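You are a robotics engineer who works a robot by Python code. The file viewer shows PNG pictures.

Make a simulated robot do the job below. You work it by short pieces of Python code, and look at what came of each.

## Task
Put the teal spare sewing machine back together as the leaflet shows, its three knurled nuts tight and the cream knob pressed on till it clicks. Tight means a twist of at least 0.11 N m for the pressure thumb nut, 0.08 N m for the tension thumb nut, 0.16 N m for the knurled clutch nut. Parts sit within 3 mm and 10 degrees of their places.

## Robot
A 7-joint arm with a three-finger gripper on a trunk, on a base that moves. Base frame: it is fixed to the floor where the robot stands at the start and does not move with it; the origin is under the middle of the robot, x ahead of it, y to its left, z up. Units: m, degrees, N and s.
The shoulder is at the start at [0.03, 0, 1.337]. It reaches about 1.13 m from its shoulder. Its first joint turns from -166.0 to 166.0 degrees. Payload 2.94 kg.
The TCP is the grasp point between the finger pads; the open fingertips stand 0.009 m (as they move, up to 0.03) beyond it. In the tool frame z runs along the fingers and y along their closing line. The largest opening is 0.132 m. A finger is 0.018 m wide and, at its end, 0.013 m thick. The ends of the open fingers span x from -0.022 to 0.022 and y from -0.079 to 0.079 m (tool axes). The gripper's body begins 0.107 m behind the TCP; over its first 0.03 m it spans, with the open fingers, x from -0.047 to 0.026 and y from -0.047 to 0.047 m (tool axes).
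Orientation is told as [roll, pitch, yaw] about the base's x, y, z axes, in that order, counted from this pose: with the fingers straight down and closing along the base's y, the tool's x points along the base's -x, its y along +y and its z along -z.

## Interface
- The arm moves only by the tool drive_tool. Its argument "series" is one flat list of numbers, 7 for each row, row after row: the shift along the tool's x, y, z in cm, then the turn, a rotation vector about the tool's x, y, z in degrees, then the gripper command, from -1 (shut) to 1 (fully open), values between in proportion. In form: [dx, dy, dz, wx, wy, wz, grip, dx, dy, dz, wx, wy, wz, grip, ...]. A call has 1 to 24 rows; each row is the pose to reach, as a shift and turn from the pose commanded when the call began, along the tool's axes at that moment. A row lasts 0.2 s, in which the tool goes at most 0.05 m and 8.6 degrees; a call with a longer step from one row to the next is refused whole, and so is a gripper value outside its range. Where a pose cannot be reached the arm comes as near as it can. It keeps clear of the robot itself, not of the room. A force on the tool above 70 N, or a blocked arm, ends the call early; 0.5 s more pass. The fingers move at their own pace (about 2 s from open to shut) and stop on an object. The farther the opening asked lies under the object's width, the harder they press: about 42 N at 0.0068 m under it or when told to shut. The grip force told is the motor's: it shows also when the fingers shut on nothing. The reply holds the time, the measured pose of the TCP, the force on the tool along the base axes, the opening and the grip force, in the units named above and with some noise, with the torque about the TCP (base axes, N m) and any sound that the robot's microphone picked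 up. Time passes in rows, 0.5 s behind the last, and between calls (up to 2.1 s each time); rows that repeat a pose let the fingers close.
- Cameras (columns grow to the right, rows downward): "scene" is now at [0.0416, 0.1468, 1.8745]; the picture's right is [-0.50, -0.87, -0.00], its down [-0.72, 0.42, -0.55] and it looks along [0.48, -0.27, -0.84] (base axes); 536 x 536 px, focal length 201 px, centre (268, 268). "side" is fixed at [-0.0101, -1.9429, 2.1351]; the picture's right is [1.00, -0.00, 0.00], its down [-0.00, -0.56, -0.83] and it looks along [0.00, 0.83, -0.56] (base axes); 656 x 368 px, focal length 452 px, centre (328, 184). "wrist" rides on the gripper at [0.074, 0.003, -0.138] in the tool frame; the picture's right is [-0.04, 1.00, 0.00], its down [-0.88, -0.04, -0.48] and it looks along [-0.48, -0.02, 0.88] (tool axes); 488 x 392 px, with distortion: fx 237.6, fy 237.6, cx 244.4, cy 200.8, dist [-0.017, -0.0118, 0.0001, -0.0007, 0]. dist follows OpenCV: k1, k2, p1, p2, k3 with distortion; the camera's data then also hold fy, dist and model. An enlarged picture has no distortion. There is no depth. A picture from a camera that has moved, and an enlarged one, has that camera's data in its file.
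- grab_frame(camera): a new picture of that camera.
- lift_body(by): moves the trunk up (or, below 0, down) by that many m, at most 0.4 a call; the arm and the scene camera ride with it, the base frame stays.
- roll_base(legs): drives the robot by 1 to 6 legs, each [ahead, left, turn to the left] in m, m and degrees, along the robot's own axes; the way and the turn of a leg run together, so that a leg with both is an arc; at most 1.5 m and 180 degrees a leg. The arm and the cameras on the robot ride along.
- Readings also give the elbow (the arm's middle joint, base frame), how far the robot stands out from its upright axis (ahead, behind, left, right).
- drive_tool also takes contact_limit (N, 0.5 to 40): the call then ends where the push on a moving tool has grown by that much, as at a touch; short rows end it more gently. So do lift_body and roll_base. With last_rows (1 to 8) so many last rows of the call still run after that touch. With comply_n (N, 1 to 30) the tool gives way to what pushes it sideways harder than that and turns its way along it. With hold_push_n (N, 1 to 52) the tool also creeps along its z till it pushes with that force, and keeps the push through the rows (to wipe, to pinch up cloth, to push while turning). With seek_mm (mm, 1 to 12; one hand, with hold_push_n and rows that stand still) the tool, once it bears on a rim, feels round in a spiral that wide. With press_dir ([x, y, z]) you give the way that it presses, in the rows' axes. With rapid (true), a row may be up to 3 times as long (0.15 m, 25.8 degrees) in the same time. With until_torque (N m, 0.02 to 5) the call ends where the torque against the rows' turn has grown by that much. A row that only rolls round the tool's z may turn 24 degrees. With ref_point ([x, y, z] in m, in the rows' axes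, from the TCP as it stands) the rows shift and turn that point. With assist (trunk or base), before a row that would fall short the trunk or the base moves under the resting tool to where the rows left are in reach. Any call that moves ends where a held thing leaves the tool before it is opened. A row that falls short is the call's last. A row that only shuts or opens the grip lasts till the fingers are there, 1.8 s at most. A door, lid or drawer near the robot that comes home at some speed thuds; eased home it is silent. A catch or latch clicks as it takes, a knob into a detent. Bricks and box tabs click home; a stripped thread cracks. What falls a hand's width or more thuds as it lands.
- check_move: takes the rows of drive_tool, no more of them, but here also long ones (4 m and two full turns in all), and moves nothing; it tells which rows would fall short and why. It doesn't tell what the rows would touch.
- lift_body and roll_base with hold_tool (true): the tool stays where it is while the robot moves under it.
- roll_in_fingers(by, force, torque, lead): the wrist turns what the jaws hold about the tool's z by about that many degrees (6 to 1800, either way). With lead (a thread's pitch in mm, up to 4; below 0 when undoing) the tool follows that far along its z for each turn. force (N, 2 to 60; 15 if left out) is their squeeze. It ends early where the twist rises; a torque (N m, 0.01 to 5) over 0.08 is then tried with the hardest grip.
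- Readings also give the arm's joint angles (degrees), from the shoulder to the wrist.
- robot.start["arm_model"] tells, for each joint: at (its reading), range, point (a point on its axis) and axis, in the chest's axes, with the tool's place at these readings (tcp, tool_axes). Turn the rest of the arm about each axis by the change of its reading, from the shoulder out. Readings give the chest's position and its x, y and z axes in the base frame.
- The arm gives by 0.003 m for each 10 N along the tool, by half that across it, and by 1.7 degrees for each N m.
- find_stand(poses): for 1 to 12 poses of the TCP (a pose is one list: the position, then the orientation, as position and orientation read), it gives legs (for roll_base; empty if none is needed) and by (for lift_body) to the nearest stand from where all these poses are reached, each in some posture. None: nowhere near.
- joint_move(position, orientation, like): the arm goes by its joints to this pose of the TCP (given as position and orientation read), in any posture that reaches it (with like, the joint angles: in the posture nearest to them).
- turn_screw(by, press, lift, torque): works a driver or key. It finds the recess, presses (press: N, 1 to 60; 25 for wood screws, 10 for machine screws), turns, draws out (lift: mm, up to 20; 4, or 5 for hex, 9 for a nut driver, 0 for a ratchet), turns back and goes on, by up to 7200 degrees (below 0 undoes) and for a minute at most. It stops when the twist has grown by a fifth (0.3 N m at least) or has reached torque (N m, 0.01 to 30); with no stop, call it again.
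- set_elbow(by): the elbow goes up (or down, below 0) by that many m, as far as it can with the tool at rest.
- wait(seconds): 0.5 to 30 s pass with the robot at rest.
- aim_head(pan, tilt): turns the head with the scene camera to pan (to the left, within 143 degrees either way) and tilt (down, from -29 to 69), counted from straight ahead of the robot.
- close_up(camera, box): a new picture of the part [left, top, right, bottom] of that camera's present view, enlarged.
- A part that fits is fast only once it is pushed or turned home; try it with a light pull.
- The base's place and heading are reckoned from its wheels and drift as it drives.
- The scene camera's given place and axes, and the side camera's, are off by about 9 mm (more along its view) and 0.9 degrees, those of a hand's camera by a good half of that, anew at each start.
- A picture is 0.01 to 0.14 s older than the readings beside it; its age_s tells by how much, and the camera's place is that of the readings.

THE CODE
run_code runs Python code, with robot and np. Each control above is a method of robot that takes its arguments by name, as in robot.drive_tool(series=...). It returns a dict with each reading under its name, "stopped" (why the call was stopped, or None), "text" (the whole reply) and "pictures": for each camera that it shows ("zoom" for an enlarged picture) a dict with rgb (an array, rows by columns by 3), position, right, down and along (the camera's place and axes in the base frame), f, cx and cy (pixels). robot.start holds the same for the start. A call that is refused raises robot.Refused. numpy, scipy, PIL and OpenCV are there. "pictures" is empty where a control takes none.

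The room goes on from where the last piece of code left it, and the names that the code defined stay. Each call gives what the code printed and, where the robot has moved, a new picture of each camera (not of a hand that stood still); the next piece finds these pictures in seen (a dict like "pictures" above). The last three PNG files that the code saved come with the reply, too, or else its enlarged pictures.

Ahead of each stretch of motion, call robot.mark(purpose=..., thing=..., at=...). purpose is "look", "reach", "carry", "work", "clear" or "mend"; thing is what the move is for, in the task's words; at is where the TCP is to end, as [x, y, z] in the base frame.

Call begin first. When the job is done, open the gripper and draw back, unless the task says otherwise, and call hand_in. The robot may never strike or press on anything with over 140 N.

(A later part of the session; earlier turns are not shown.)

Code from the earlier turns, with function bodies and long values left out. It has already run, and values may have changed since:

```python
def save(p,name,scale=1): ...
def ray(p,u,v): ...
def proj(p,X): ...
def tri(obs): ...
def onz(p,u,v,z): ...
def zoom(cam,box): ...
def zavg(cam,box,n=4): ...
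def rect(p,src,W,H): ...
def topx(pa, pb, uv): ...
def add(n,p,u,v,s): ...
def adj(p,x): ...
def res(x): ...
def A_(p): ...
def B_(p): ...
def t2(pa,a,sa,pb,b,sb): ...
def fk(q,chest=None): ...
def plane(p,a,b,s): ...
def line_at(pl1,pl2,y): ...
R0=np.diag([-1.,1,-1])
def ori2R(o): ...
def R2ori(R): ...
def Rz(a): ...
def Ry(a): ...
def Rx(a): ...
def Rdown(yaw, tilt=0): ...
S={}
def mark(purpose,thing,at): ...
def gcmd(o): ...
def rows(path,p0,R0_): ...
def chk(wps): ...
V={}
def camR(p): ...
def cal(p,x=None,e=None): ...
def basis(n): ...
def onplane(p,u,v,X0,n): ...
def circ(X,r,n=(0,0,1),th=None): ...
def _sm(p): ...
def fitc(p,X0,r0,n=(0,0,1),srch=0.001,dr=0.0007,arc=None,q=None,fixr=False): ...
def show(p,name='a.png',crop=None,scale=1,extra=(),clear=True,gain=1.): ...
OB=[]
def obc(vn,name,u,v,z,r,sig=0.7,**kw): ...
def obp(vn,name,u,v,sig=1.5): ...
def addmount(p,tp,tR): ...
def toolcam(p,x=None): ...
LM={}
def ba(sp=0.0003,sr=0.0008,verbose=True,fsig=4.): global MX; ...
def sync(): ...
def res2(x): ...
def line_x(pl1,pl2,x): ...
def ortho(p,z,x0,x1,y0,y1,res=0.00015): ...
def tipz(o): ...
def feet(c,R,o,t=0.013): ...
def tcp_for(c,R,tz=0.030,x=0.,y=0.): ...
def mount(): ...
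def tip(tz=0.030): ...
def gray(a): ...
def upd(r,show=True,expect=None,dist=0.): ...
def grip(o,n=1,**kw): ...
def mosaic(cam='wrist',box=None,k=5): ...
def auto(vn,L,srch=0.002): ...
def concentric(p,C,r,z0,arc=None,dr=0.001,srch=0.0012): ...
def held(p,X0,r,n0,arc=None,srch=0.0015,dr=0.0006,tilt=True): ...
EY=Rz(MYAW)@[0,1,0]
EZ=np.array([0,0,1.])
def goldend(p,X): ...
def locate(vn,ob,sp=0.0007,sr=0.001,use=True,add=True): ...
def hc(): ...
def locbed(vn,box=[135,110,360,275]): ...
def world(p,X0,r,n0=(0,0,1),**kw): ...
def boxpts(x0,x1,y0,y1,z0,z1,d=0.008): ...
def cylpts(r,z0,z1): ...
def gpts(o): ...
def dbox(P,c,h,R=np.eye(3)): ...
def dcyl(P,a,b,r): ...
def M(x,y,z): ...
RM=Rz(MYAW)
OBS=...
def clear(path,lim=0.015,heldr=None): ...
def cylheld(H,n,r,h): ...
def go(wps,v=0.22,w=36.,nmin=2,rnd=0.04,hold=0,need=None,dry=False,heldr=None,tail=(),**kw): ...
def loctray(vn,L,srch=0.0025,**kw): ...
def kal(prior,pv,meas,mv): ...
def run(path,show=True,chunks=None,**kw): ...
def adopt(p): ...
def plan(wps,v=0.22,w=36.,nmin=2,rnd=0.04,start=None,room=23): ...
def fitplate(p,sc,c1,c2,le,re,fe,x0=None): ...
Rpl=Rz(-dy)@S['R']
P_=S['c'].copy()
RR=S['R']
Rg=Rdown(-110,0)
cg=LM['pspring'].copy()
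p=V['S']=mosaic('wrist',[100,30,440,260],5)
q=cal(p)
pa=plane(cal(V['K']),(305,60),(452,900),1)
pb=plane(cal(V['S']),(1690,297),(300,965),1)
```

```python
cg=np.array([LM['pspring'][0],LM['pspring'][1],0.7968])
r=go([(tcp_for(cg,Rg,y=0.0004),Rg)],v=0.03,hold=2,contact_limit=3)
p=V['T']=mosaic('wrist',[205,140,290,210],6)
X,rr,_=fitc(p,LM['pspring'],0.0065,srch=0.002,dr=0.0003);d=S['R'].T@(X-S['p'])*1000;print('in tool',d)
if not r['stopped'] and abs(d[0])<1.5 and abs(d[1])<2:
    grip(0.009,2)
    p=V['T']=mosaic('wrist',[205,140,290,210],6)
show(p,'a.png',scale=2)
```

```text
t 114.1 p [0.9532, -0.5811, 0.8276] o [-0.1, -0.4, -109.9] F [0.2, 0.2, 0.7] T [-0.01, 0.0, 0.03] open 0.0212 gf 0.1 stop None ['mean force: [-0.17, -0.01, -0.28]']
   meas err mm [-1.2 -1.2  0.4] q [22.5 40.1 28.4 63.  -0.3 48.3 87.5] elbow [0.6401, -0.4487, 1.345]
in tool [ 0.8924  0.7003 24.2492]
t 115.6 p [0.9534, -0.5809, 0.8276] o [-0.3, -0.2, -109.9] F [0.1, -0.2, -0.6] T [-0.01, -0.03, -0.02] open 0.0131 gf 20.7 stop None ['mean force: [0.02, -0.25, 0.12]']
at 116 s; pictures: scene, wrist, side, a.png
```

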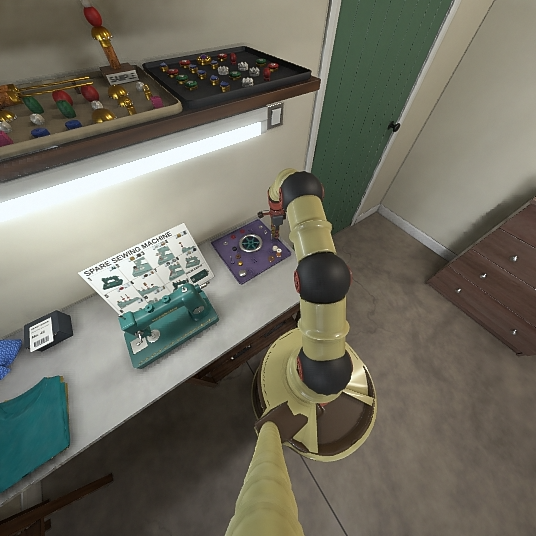

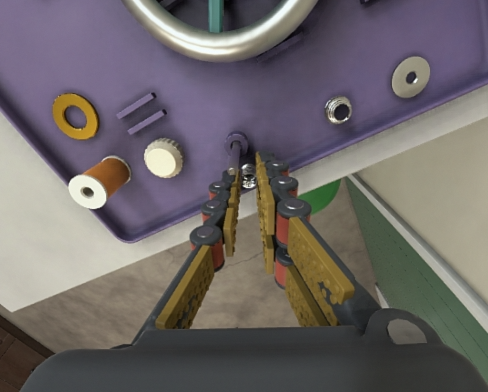

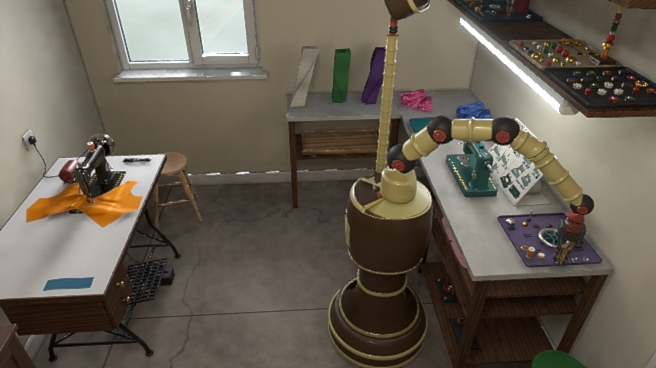

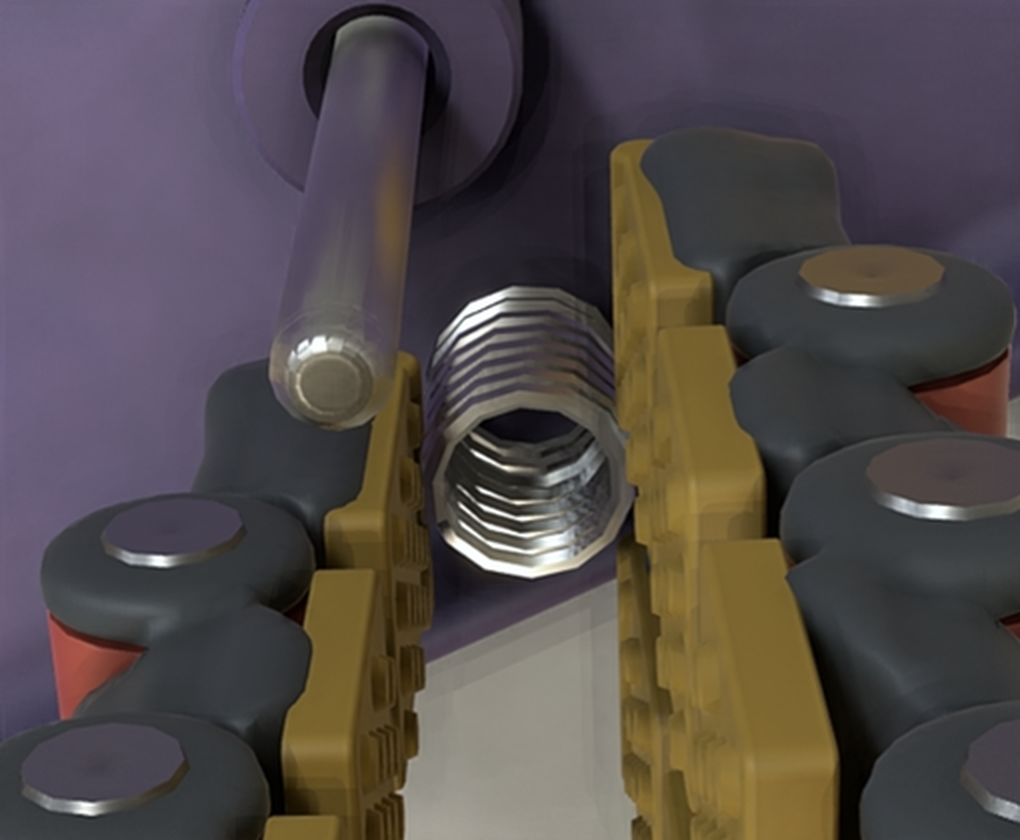

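```python
Hs=np.array([0.0002,0.0005,0.0435])
Rs=Ry(-8)@Rz(-15)@R0
PST=np.array([0.7508,0.1429,1.0478])
mark('carry','pressure spring',PST-[0,0,0.012]-Rs@Hs)
HS=cylheld(Hs,[0,0,1],0.0067,0.019)
go([(S['p']+[0,-0.002,0.085],Rg),([0.72,-0.35,1.03],Ry(-6)@Rz(-70)@R0),([0.675,-0.02,1.10],Ry(-8)@Rz(-20)@R0)],v=0.245,w=40,rnd=0.10,hold=1,need=0.004,heldr=HS)
p=V['U']=mosaic('wrist',[100,80,488,320],5);save(p,'a.png')
```

```text
clearance {'bench': (0.0056, 0), 'pin2': (0.011, 0), 'pspring': (-0.0024, 1)} rows 22
Traceback (most recent call last):
  File "code62", line 7, in <module>
    go([(S['p']+[0,-0.002,0.085],Rg),([0.72,-0.35,1.03],Ry(-6)@Rz(-70)@R0),([0.675,-0.02,1.10],Ry(-8)@Rz(-20)@R0)],v=0.245,w=40,rnd=0.10,hold=1,need=0.004,heldr=HS)
    ~~^^^^^^^^^^^^^^^^^^^^^^^^^^^^^^^^^^^^^^^^^^^^^^^^^^^^^^^^^^^^^^^^^^^^^^^^^^^^^^^^^^^^^^^^^^^^^^^^^^^^^^^^^^^^^^^^^^^^^^^^^^^^^^^^^^^^^^^^^^^^^^^^^^^^^^^^^^^^^^
  File "code42", line 34, in go
    if d<need: raise RuntimeError('too close')
               ^^^^^^^^^^^^^^^^^^^^^^^^^^^^^^^
RuntimeError: too close
at 116 s; pictures: none, as the robot has not moved
```

```python
OBS.pop('pspring')
go([(S['p']+[0,-0.002,0.085],Rg),([0.72,-0.35,1.03],Ry(-6)@Rz(-70)@R0),([0.675,-0.02,1.10],Ry(-8)@Rz(-20)@R0)],v=0.245,w=40,rnd=0.10,hold=1,need=0.004,heldr=HS)
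p=V['U']=mosaic('wrist',[100,80,488,320],5);save(p,'a.png')
```

```text
clearance {'bench': (0.0056, 0), 'pin2': (0.011, 0)} rows 22
t 121.0 p [0.6721, -0.0206, 1.0983] o [2.9, -7.6, -20.2] F [-0.6, -0.3, 0.7] T [-0.04, -0.04, 0.0] open 0.0131 gf 21.6 stop None []
   meas err mm [-3.2 -0.9 -1.7] q [-40.6 -11.4  29.3 103.8  -6.6  52.1  64.2] elbow [0.3459, -0.2656, 1.5472]
at 121 s; pictures: scene, wrist, side, a.png
```

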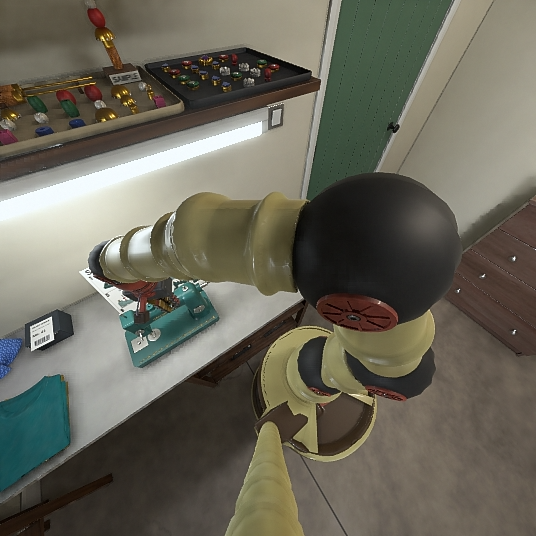

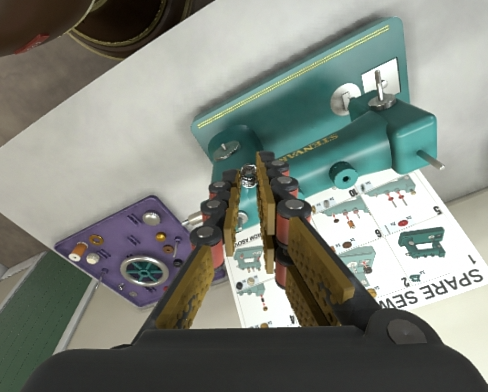

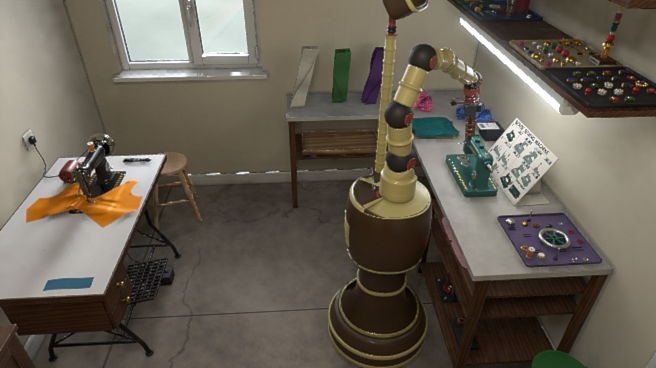

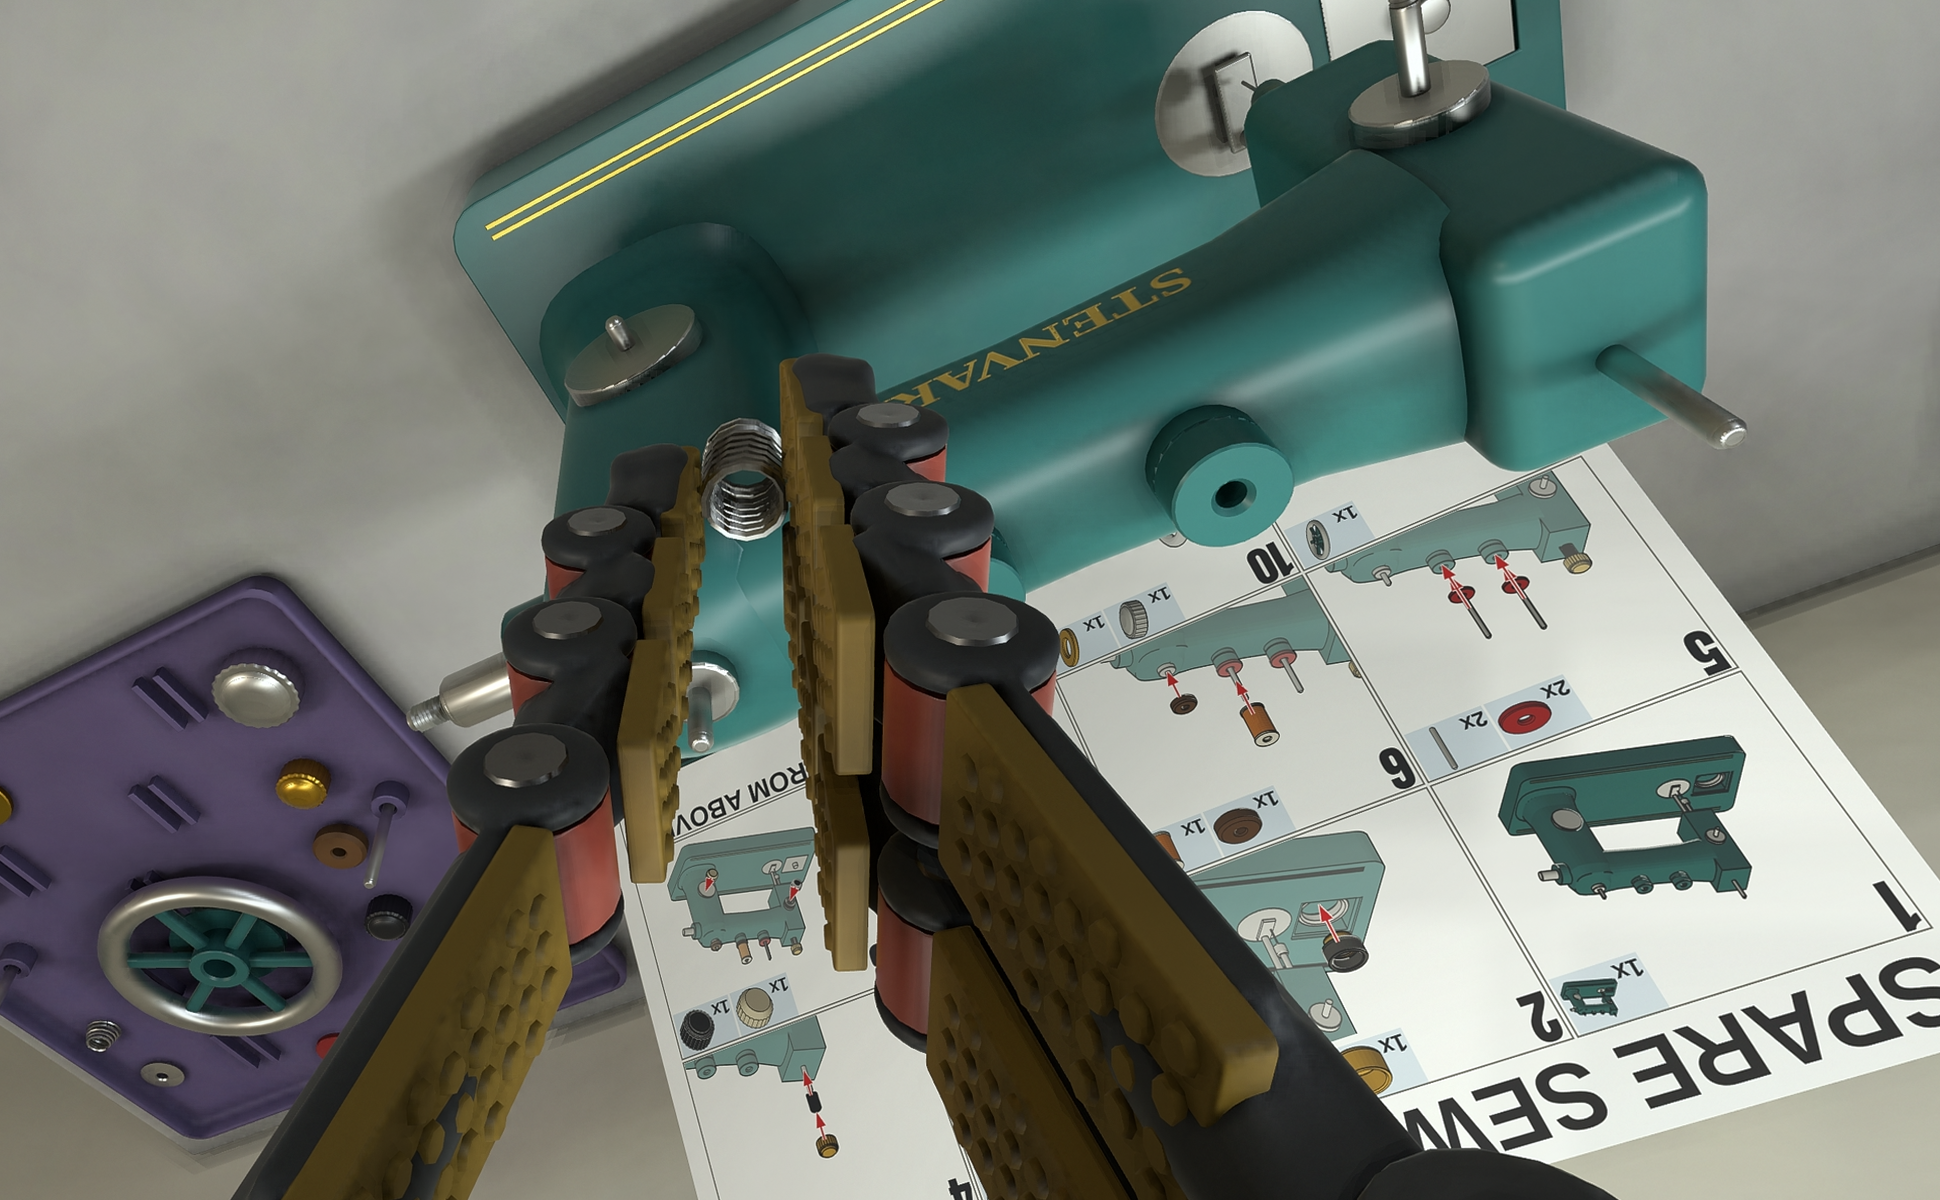

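```python
p=V['U']=mosaic('wrist',[60,10,488,320],5)
cvU=lambda u,v:(u+200,v+350)
for n,uv in[('pstud',(1733,434)),('wpin',(702,745)),('kshaft',(615,322)),('g1r',(486,228)),('g2r',(493,238)),('shaft',(410,719))]:obp('U',n,*cvU(*uv))
for n in('g1','g2'):
    uv=goldend(p,LM[n]);obp('U',n,*uv,sig=0.8)
obc('U','boss1',*cvU(1233,495),1.0152,0.0135,dr=0.0006)
X,rr,uv=fitc(p,LM['nplate'],0.0258,srch=0.003,dr=0.0003,arc=(70,330));obp('U','nplate',*uv,sig=1.0)
auto('U',[('discA',.0129),('wheel',.00835)],srch=0.004)
show(p,'b.png',crop=(1300,0,2140,900),scale=1.5)
TG=PST+[0,0,0.014]-Rs@Hs
go([(TG+[-0.03,-0.02,0.002],Rs),(TG,Rs)],v=0.18,rnd=0.05,hold=1,need=0.004,heldr=HS)
p=V['W']=mosaic('wrist',[0,60,360,320],5);save(p,'a.png')
```

```text
U boss1 [0.75   0.0653 1.0152] 25.75 [1432.1  845.9]
U discA [-2.8  1.5  0. ] 25.6
U wheel [-2.3  1.   0. ] 16.5
clearance {'pstud': (0.0143, 10)} rows 11
t 123.5 p [0.7456, 0.1425, 1.1046] o [2.1, -7.6, -15.0] F [-0.1, 0.1, 0.2] T [0.0, 0.01, -0.03] open 0.0131 gf 21.5 stop None []
   meas err mm [ 0.6  0.3 -0.6] q [-47.7  11.7  23.6  79.   -6.6  60.3  65.4] elbow [0.4388, -0.1528, 1.5063]
at 124 s; pictures: scene, wrist, side, b.png, a.png
```

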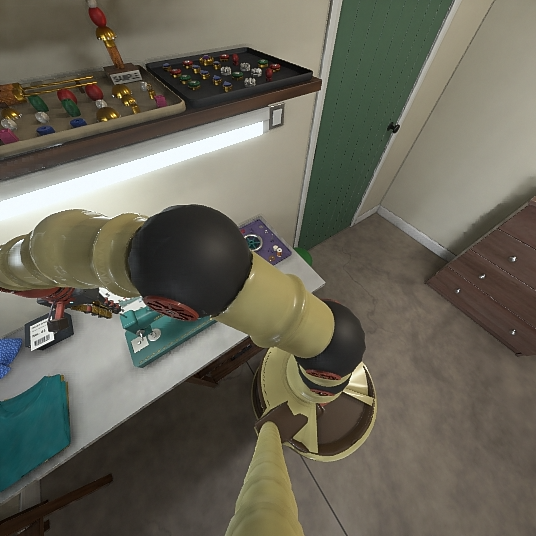

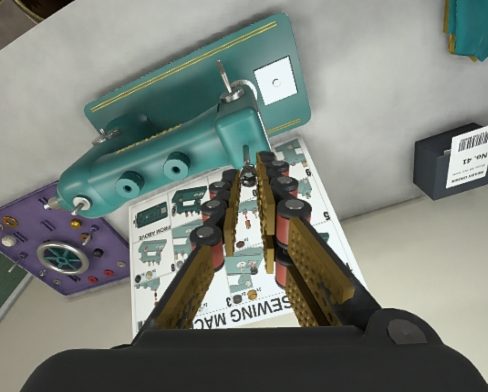

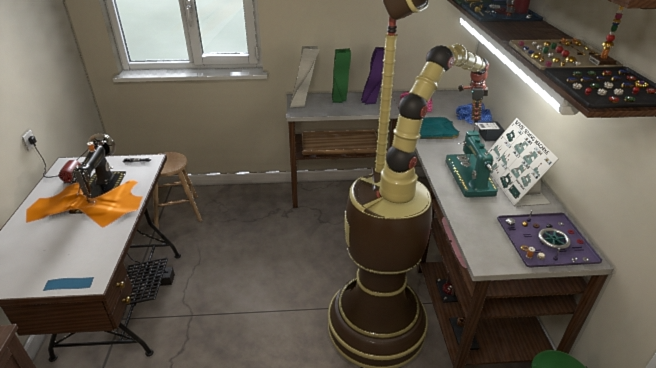

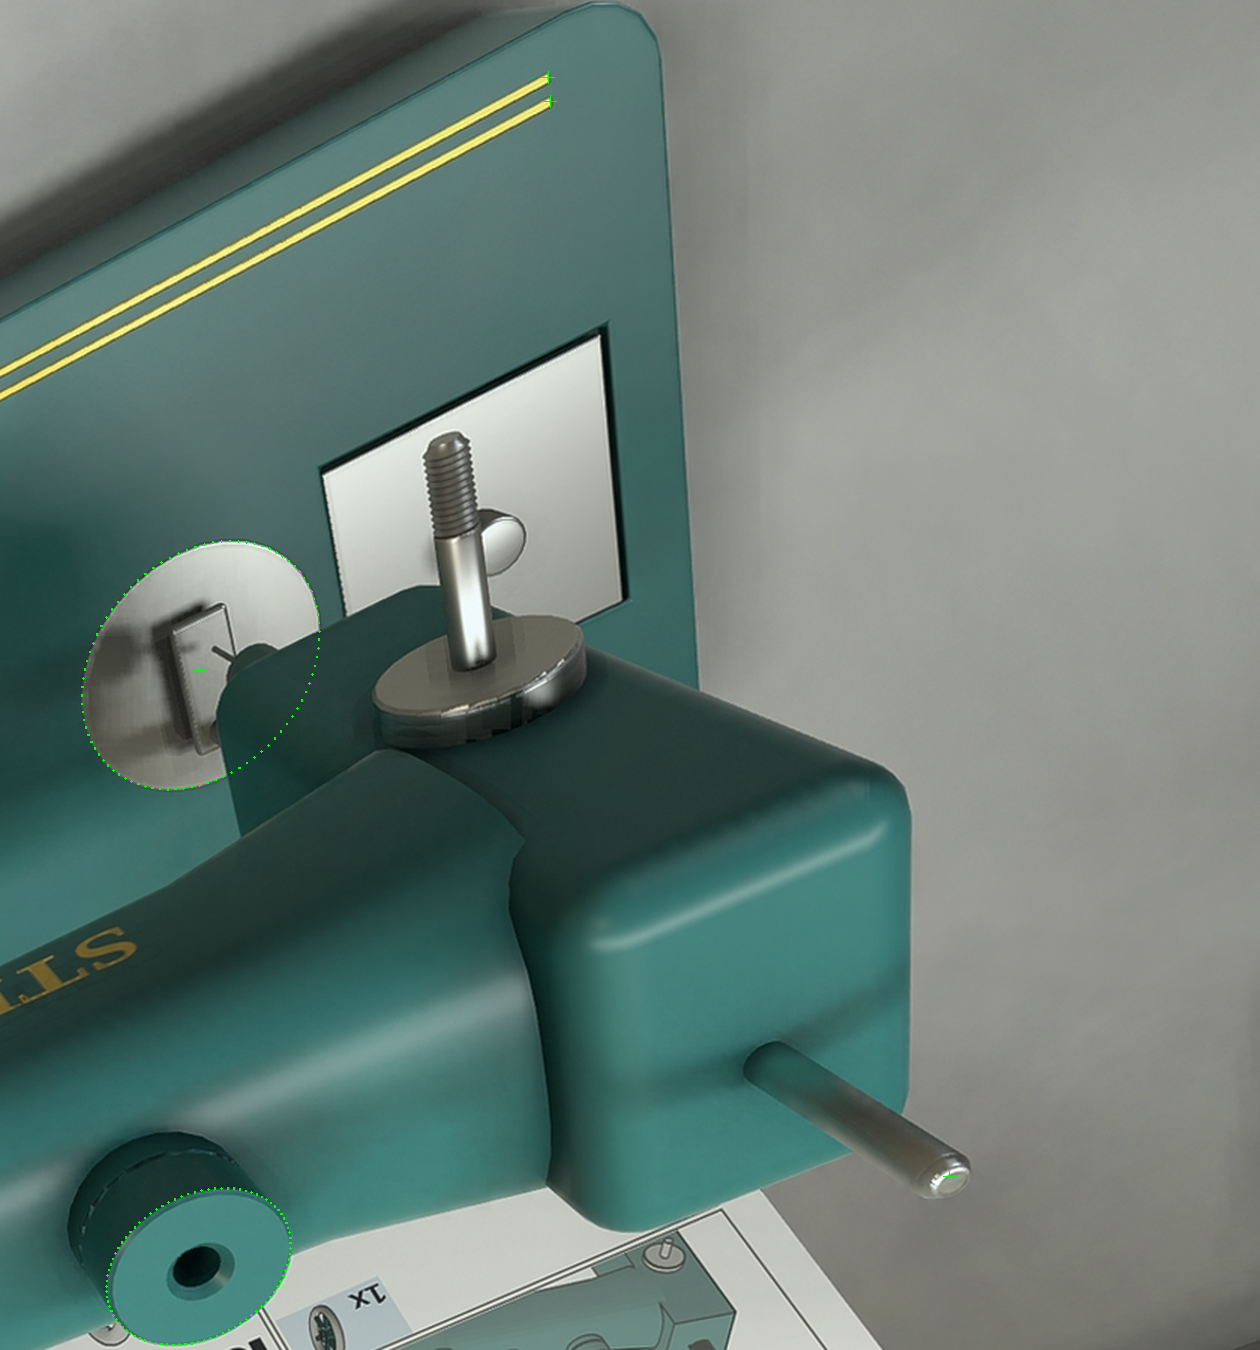

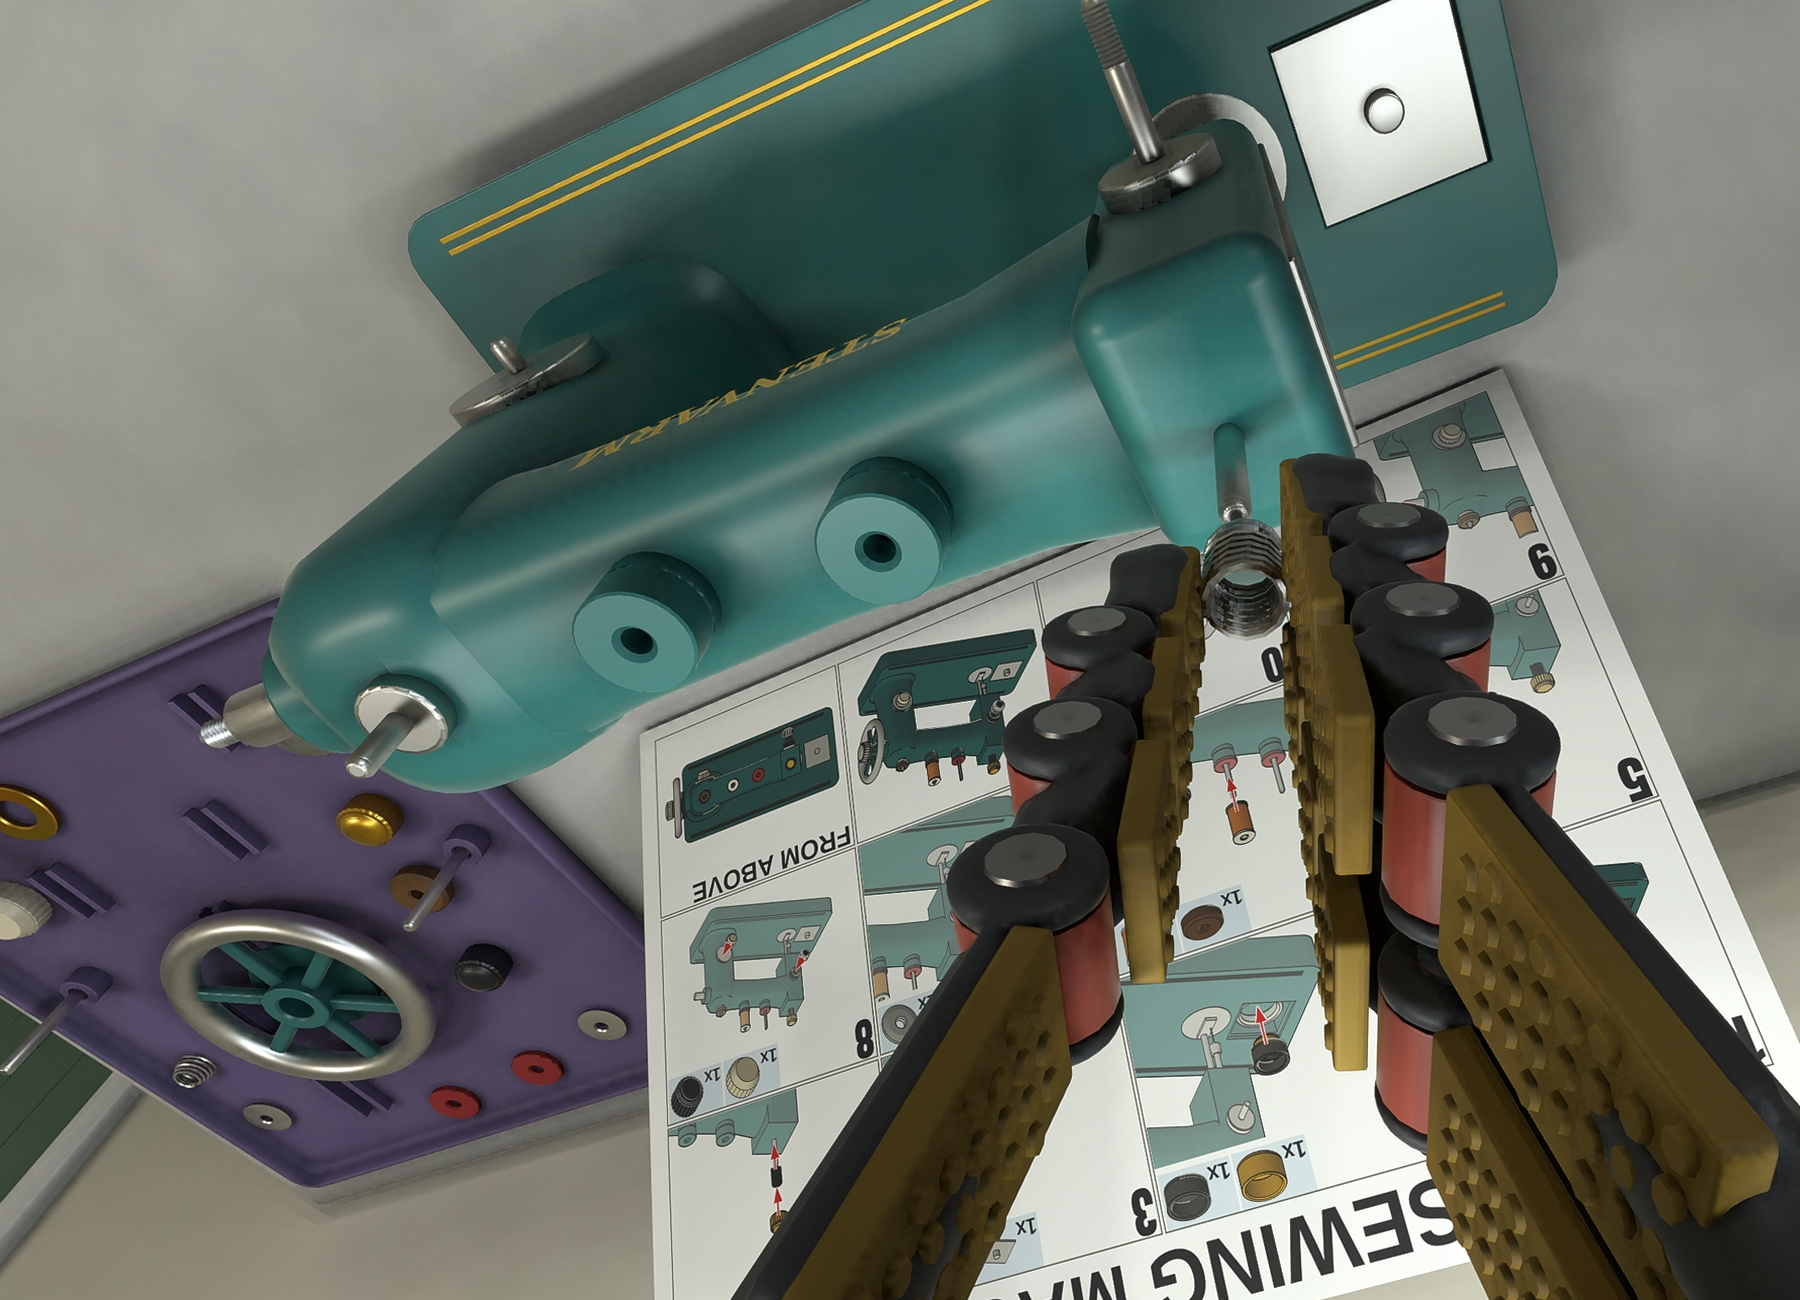

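```python
p=V['W']=mosaic('wrist',[0,10,360,320],5)
cvW=lambda u,v:(u,v+250)
for n,uv in[('pstud',(1235,512)),('wpin',(357,770)),('kshaft',(498,345)),('g1r',(441,242)),('g2r',(450,253))]:obp('W',n,*cvW(*uv))
for n in('g1','g2','g3','g4'):
    uv=goldend(p,LM[n]);obp('W',n,*uv,sig=0.8)
obc('W','boss1',*cvW(880,549),1.0152,0.013,dr=0.0006);obc('W','boss2',*cvW(636,640),1.0152,0.013,dr=0.0006)
auto('W',[('discA',.0129),('discB',.0129),('red1',.0139),('red2',.0139)],srch=0.004)
s=ba(sp=0.0007,sr=0.0012,verbose=False);adopt(V['W'])
for vn in 'UW':
    q=cal(V[vn]);print(vn,V[vn]['e'],{o[1]:round(float(np.hypot(*(proj(q,LM[o[1]])-o[2:4]))),1) for o in OB if o[0]==vn and o[1] in LM})
def Minv(X): return ((np.array(X)-hc()*[1,1,0])@RM*1000).round(1)
for n in('pstud','boss1','wpin','kshaft','g1r','g1'):print(n,LM[n],Minv(LM[n]))
X,rr,_=fitc(p,onz(cal(p),*cvW(636,640),LM['boss1'][2]),0.013);print('boss2',X,Minv(X),rr*2)
u=LM['g1']-LM['g1r'];print('yaw',np.degrees(np.arctan2(-u[0],u[1])))
print('stud base',concentric(p,LM['pstud'],0.003,1.013,arc=(180,360),dr=0.0003))
X1,_=held(p,[0.0002,0.0005,0.024],0.0066,[0,0,1],tilt=False);print(X1*1000)
print('spring bottom vs stud',(S['p']+S['R']@Hs-LM['pstud'])*1000)
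show(p,'a.png',crop=(1130,630,1360,930),scale=4,extra=[proj(toolcam(p),circ(Hs,0.0066))])
```

```text
W boss1 [0.7508 0.0665 1.0152] 24.8 [878.  801.7]
W boss2 [0.7548 0.0067 1.0152] 24.72 [634.4 894.5]
W discA [-1.6  1.8  0. ] 25.62
W discB [-1.1  1.4  0. ] 25.85
W red1 [-1.2  1.5  0. ] 27.6
W red2 [-1.2  1.4  0. ] 27.72
mount mm [-1.6   1.84 -2.43] +- [0.25 0.48 0.75] deg [-0.188 -0.505 -0.222] +- [0.074 0.058 0.057] cost 64.6 n 362
tips {'A': (0.1323, np.float64(0.009)), 'B': (0.05, np.float64(0.0307)), 'C': (0.0418, np.float64(0.0306))}
U [ 0.      0.0002  0.0005 -0.0004 -0.0003  0.0006] {'pstud': 0.7, 'wpin': 0.4, 'kshaft': 0.7, 'g1r': 0.2, 'g2r': 0.4, 'g1': 0.1, 'g2': 0.1, 'boss1': 0.3, 'nplate': 0.5, 'discA': 0.2, 'wheel': 0.1}
W [-0.0004 -0.0004  0.     -0.0004 -0.      0.0001] {'pstud': 0.7, 'wpin': 0.4, 'kshaft': 0.7, 'g1r': 0.2, 'g2r': 0.4, 'g1': 0.1, 'g2': 0.1, 'g3': 0.1, 'g4': 0.2, 'boss1': 0.3, 'discA': 0.3, 'discB': 0.3, 'red1': 0.1, 'red2': 0.1}
pstud [0.7488 0.1422 1.0478] [   3.5  -61.9 1047.8]
boss1 [0.7506 0.0658 1.0149] [   0.2 -138.2 1014.9]
wpin [ 0.7592 -0.0614  1.0263] [   0.  -265.7 1026.3]
kshaft [ 0.7106 -0.0644  0.8852] [ -48.7 -265.4  885.2]
g1r [ 0.6864 -0.1038  0.8185] [ -75.5 -303.   818.5]
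g1 [0.6635 0.2203 0.8186] [-76.2  21.9 818.6]
boss2 [0.7548 0.0058 1.0149] [   0.3 -198.4 1014.9] 0.02478333333333333
yaw 4.045628947331807
stud base (array([0.7488, 0.1422, 1.0154]), np.float64(6.13))
[-0.8513  0.2222 28.7025]
spring bottom vs stud [ 2.1309  0.6652 13.5159]
at 124 s; pictures: a.png
```

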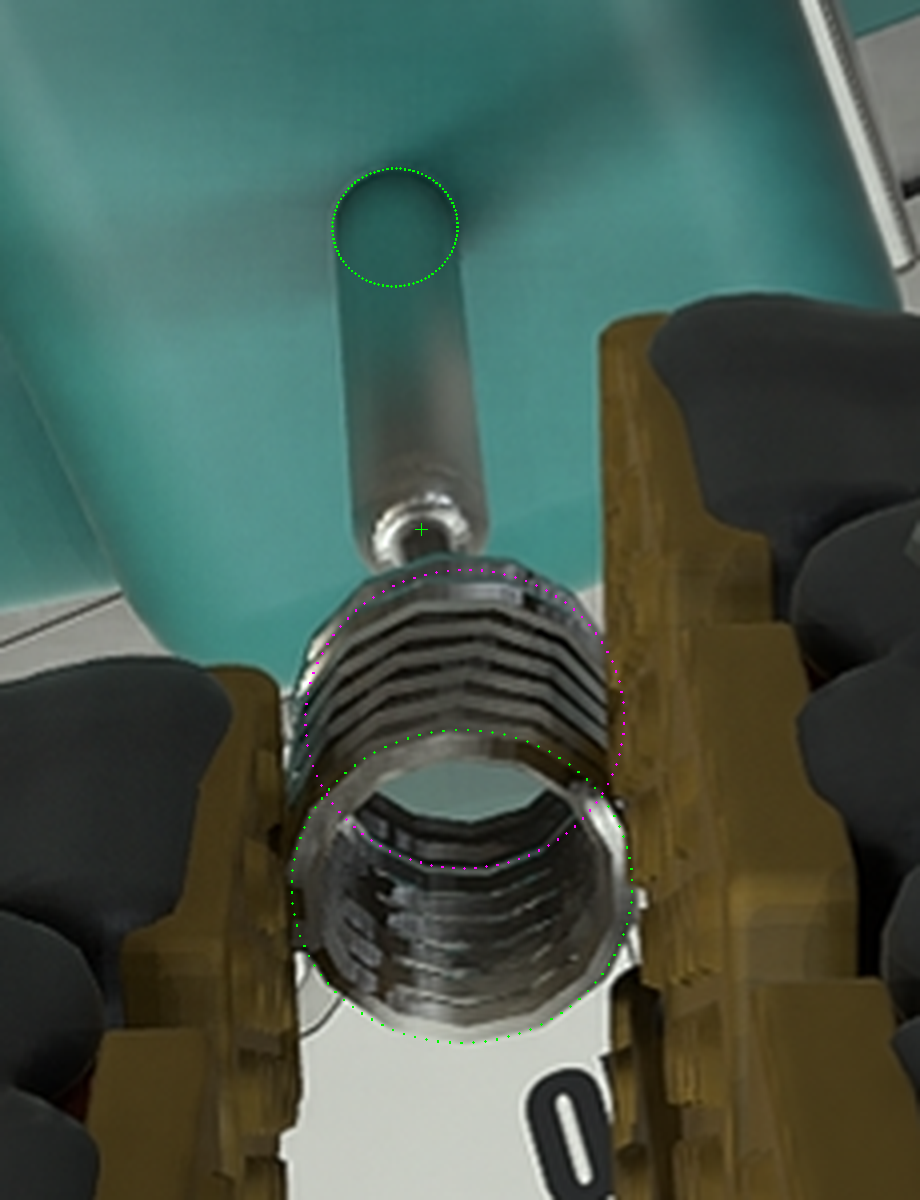

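```python
Hs=np.array([0.0007,0.0002,0.0445]);ST=LM['pstud']*[1,1,0]
Rs2=Ry(-5)@Rz(-15)@R0;Rs3=Ry(-1.5)@Rz(-15)@R0
r=go([(ST+[0.0003,0,1.052]-Rs@Hs,Rs),(ST+[0.0005,0,1.036]-Rs2@Hs,Rs2),(ST+[0,0,1.0172]-Rs3@Hs,Rs3)],v=0.024,w=10,rnd=0.003,hold=1,contact_limit=3.5)
print((S['p']+S['R']@Hs-ST)*1000)
if (S['p']+S['R']@Hs)[2]<1.021:
    mark('clear','pressure spring',S['p']);grip(0.02,2)
p=V['X']=mosaic('wrist',[190,120,310,220],5);show(p,'a.png',scale=2)
```

```text
t 126.1 p [0.7486, 0.1416, 1.0633] o [0.4, -1.2, -14.8] F [0.1, 1.7, -0.6] T [0.02, 0.04, -0.02] open 0.0128 gf 19.4 stop None []
   meas err mm [ 0.5 -0.1  0.7] q [-45.4  16.1  24.1  77.2  -1.1  61.5  60.6] elbow [0.467, -0.1367, 1.4884]
[   0.2528   -0.114  1017.7494]
t 127.1 p [0.7495, 0.1411, 1.0613] o [0.3, -1.2, -14.8] F [-0.5, 0.3, 0.2] T [-0.03, 0.01, 0.01] open 0.0197 gf 0.2 stop None ['mean force: [-0.11, 0.38, -0.21]']
at 127 s; pictures: scene, wrist, side, a.png
```

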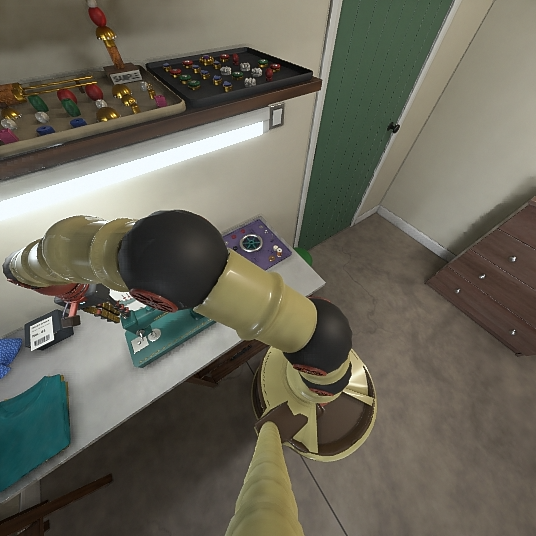

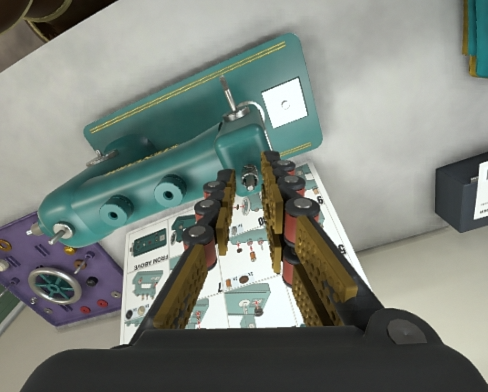

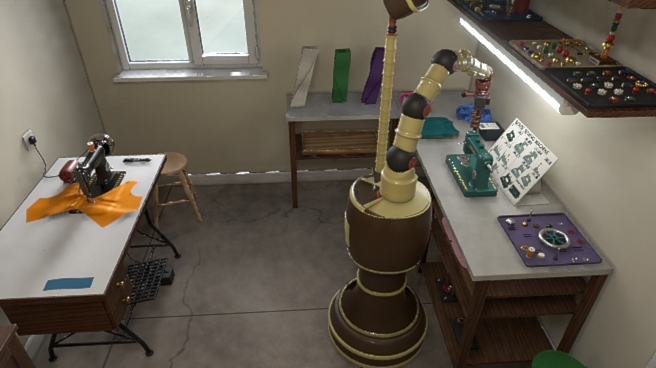

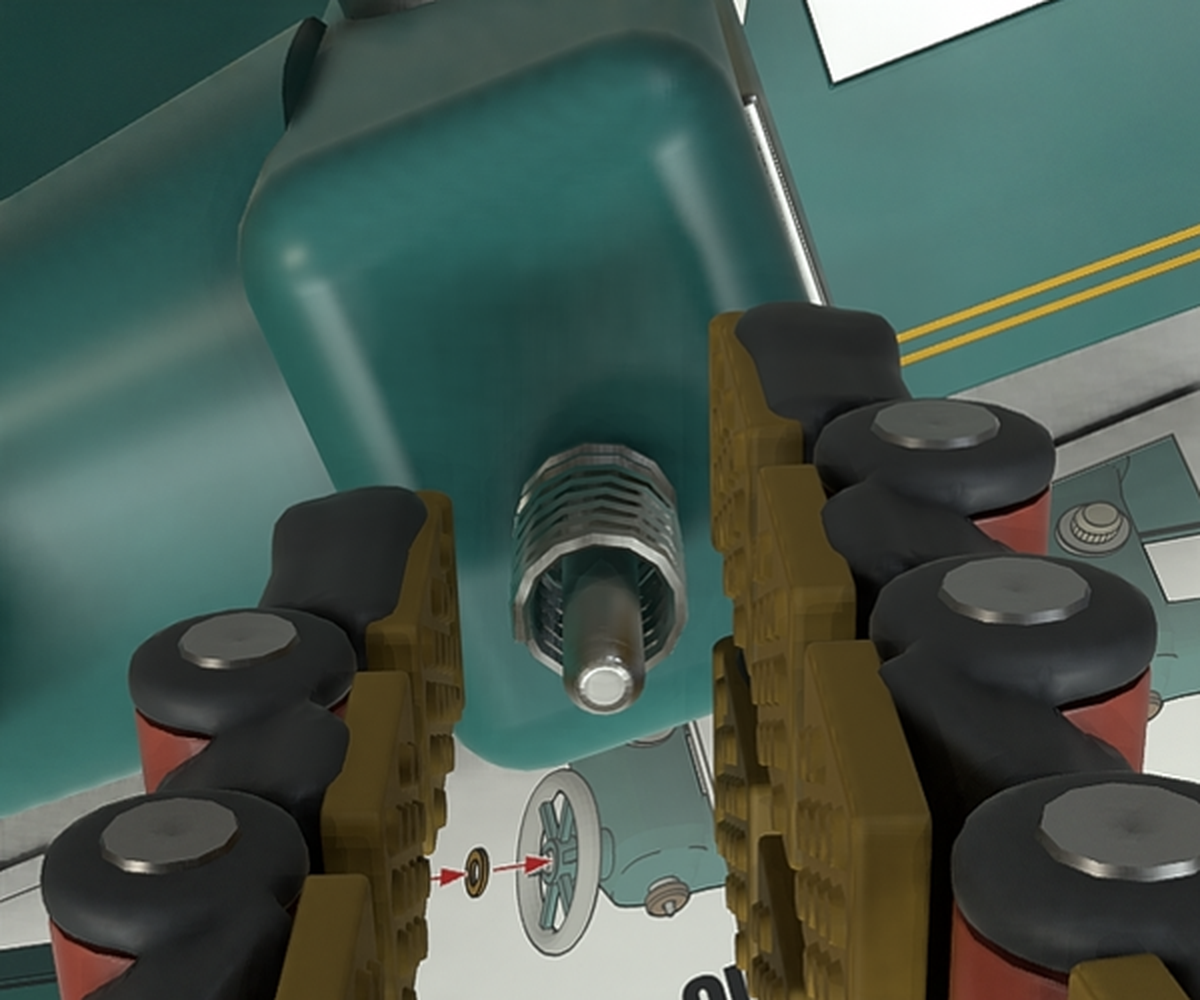

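```python
p=V['X']=mosaic('wrist',[40,25,330,250],5)
obp('X','pstud',750+605/2,475+685/2,sig=0.8)
obc('X','boss1',*proj(cal(p),LM['boss1']),1.0149,0.0125,dr=0.0002,srch=0.002);obc('X','boss2',*proj(cal(p),[0.7548,0.0058,1.0149]),1.0149,0.0125,dr=0.0002,srch=0.002)
for n in('g1','g2','g3','g4'):
    uv=goldend(p,LM[n]);obp('X',n,*uv,sig=0.8)
s=ba(sp=0.0007,sr=0.0012,verbose=False);adopt(p)
q=cal(p);print(p['e'],{o[1]:round(float(np.hypot(*(proj(q,LM[o[1]])-o[2:4]))),1) for o in OB if o[0]=='X' and o[1] in LM})
for n in('pstud','boss1','boss2','pnut'):print(n,LM[n],Minv(LM[n]))
Rg=Rdown(30,0);cg=LM['pnut'].copy()
mark('reach','pressure thumb nut',tcp_for(cg-[0,0,0.008],Rg))
go([(S['p']+[-0.004,0,0.028],Ry(-4)@Rz(-15)@R0),([0.66,0.08,1.09],Ry(-5)@Rz(-10)@R0,0.033),([0.66,-0.25,1.02],Rdown(15,0)),(tcp_for(cg+[-0.01,-0.01,0.10],Rg),Rg),(tcp_for(cg+[0,0,0.016],Rg),Rg)],v=0.245,w=40,rnd=0.08,hold=1,need=0.002)
p=V['Y']=mosaic('wrist',[100,70,400,290],5);show(p,'a.png')
```

```text
X boss1 [0.7512 0.0662 1.0149] 24.87 [640.5 853.1]
X boss2 [0.7553 0.0062 1.0149] 24.82 [360.8 954.6]
mount mm [-1.58  1.8  -2.47] +- [0.24 0.48 0.75] deg [-0.191 -0.513 -0.228] +- [0.071 0.056 0.056] cost 67.5 n 384
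tips {'A': (0.1323, np.float64(0.009)), 'B': (0.05, np.float64(0.0308)), 'C': (0.0418, np.float64(0.0306))}
[-0.0004 -0.0004 -0.0003 -0.0009 -0.0005  0.0008] {'pstud': 0.6, 'boss1': 0.2, 'boss2': 0.2, 'g1': 0.2, 'g2': 0.2, 'g3': 0.2, 'g4': 0.2}
pstud [0.7492 0.1423 1.048 ] [   3.9  -62.  1048. ]
boss1 [0.7507 0.0659 1.015 ] [   0.2 -138.2 1015. ]
boss2 [0.7551 0.0055 1.0144] [   0.5 -198.8 1014.4]
pnut [ 0.9048 -0.3324  0.7956] [ 126.7 -546.2  795.6]
clearance {'pstud': (0.0036, 0), 'pin1': (0.0142, 22)} rows 23
t 132.0 p [0.9027, -0.3338, 0.8423] o [-0.1, 0.0, 29.8] F [-0.2, 0.5, 0.0] T [0.02, 0.02, 0.03] open 0.0326 gf 0.1 stop None []
   meas err mm [-1.4 -1.3  1. ] q [  2.4  24.4  35.5  80.9  -0.1  38.9 -32.3] elbow [0.6042, -0.3228, 1.4112]
at 132 s; pictures: scene, wrist, side, a.png
```

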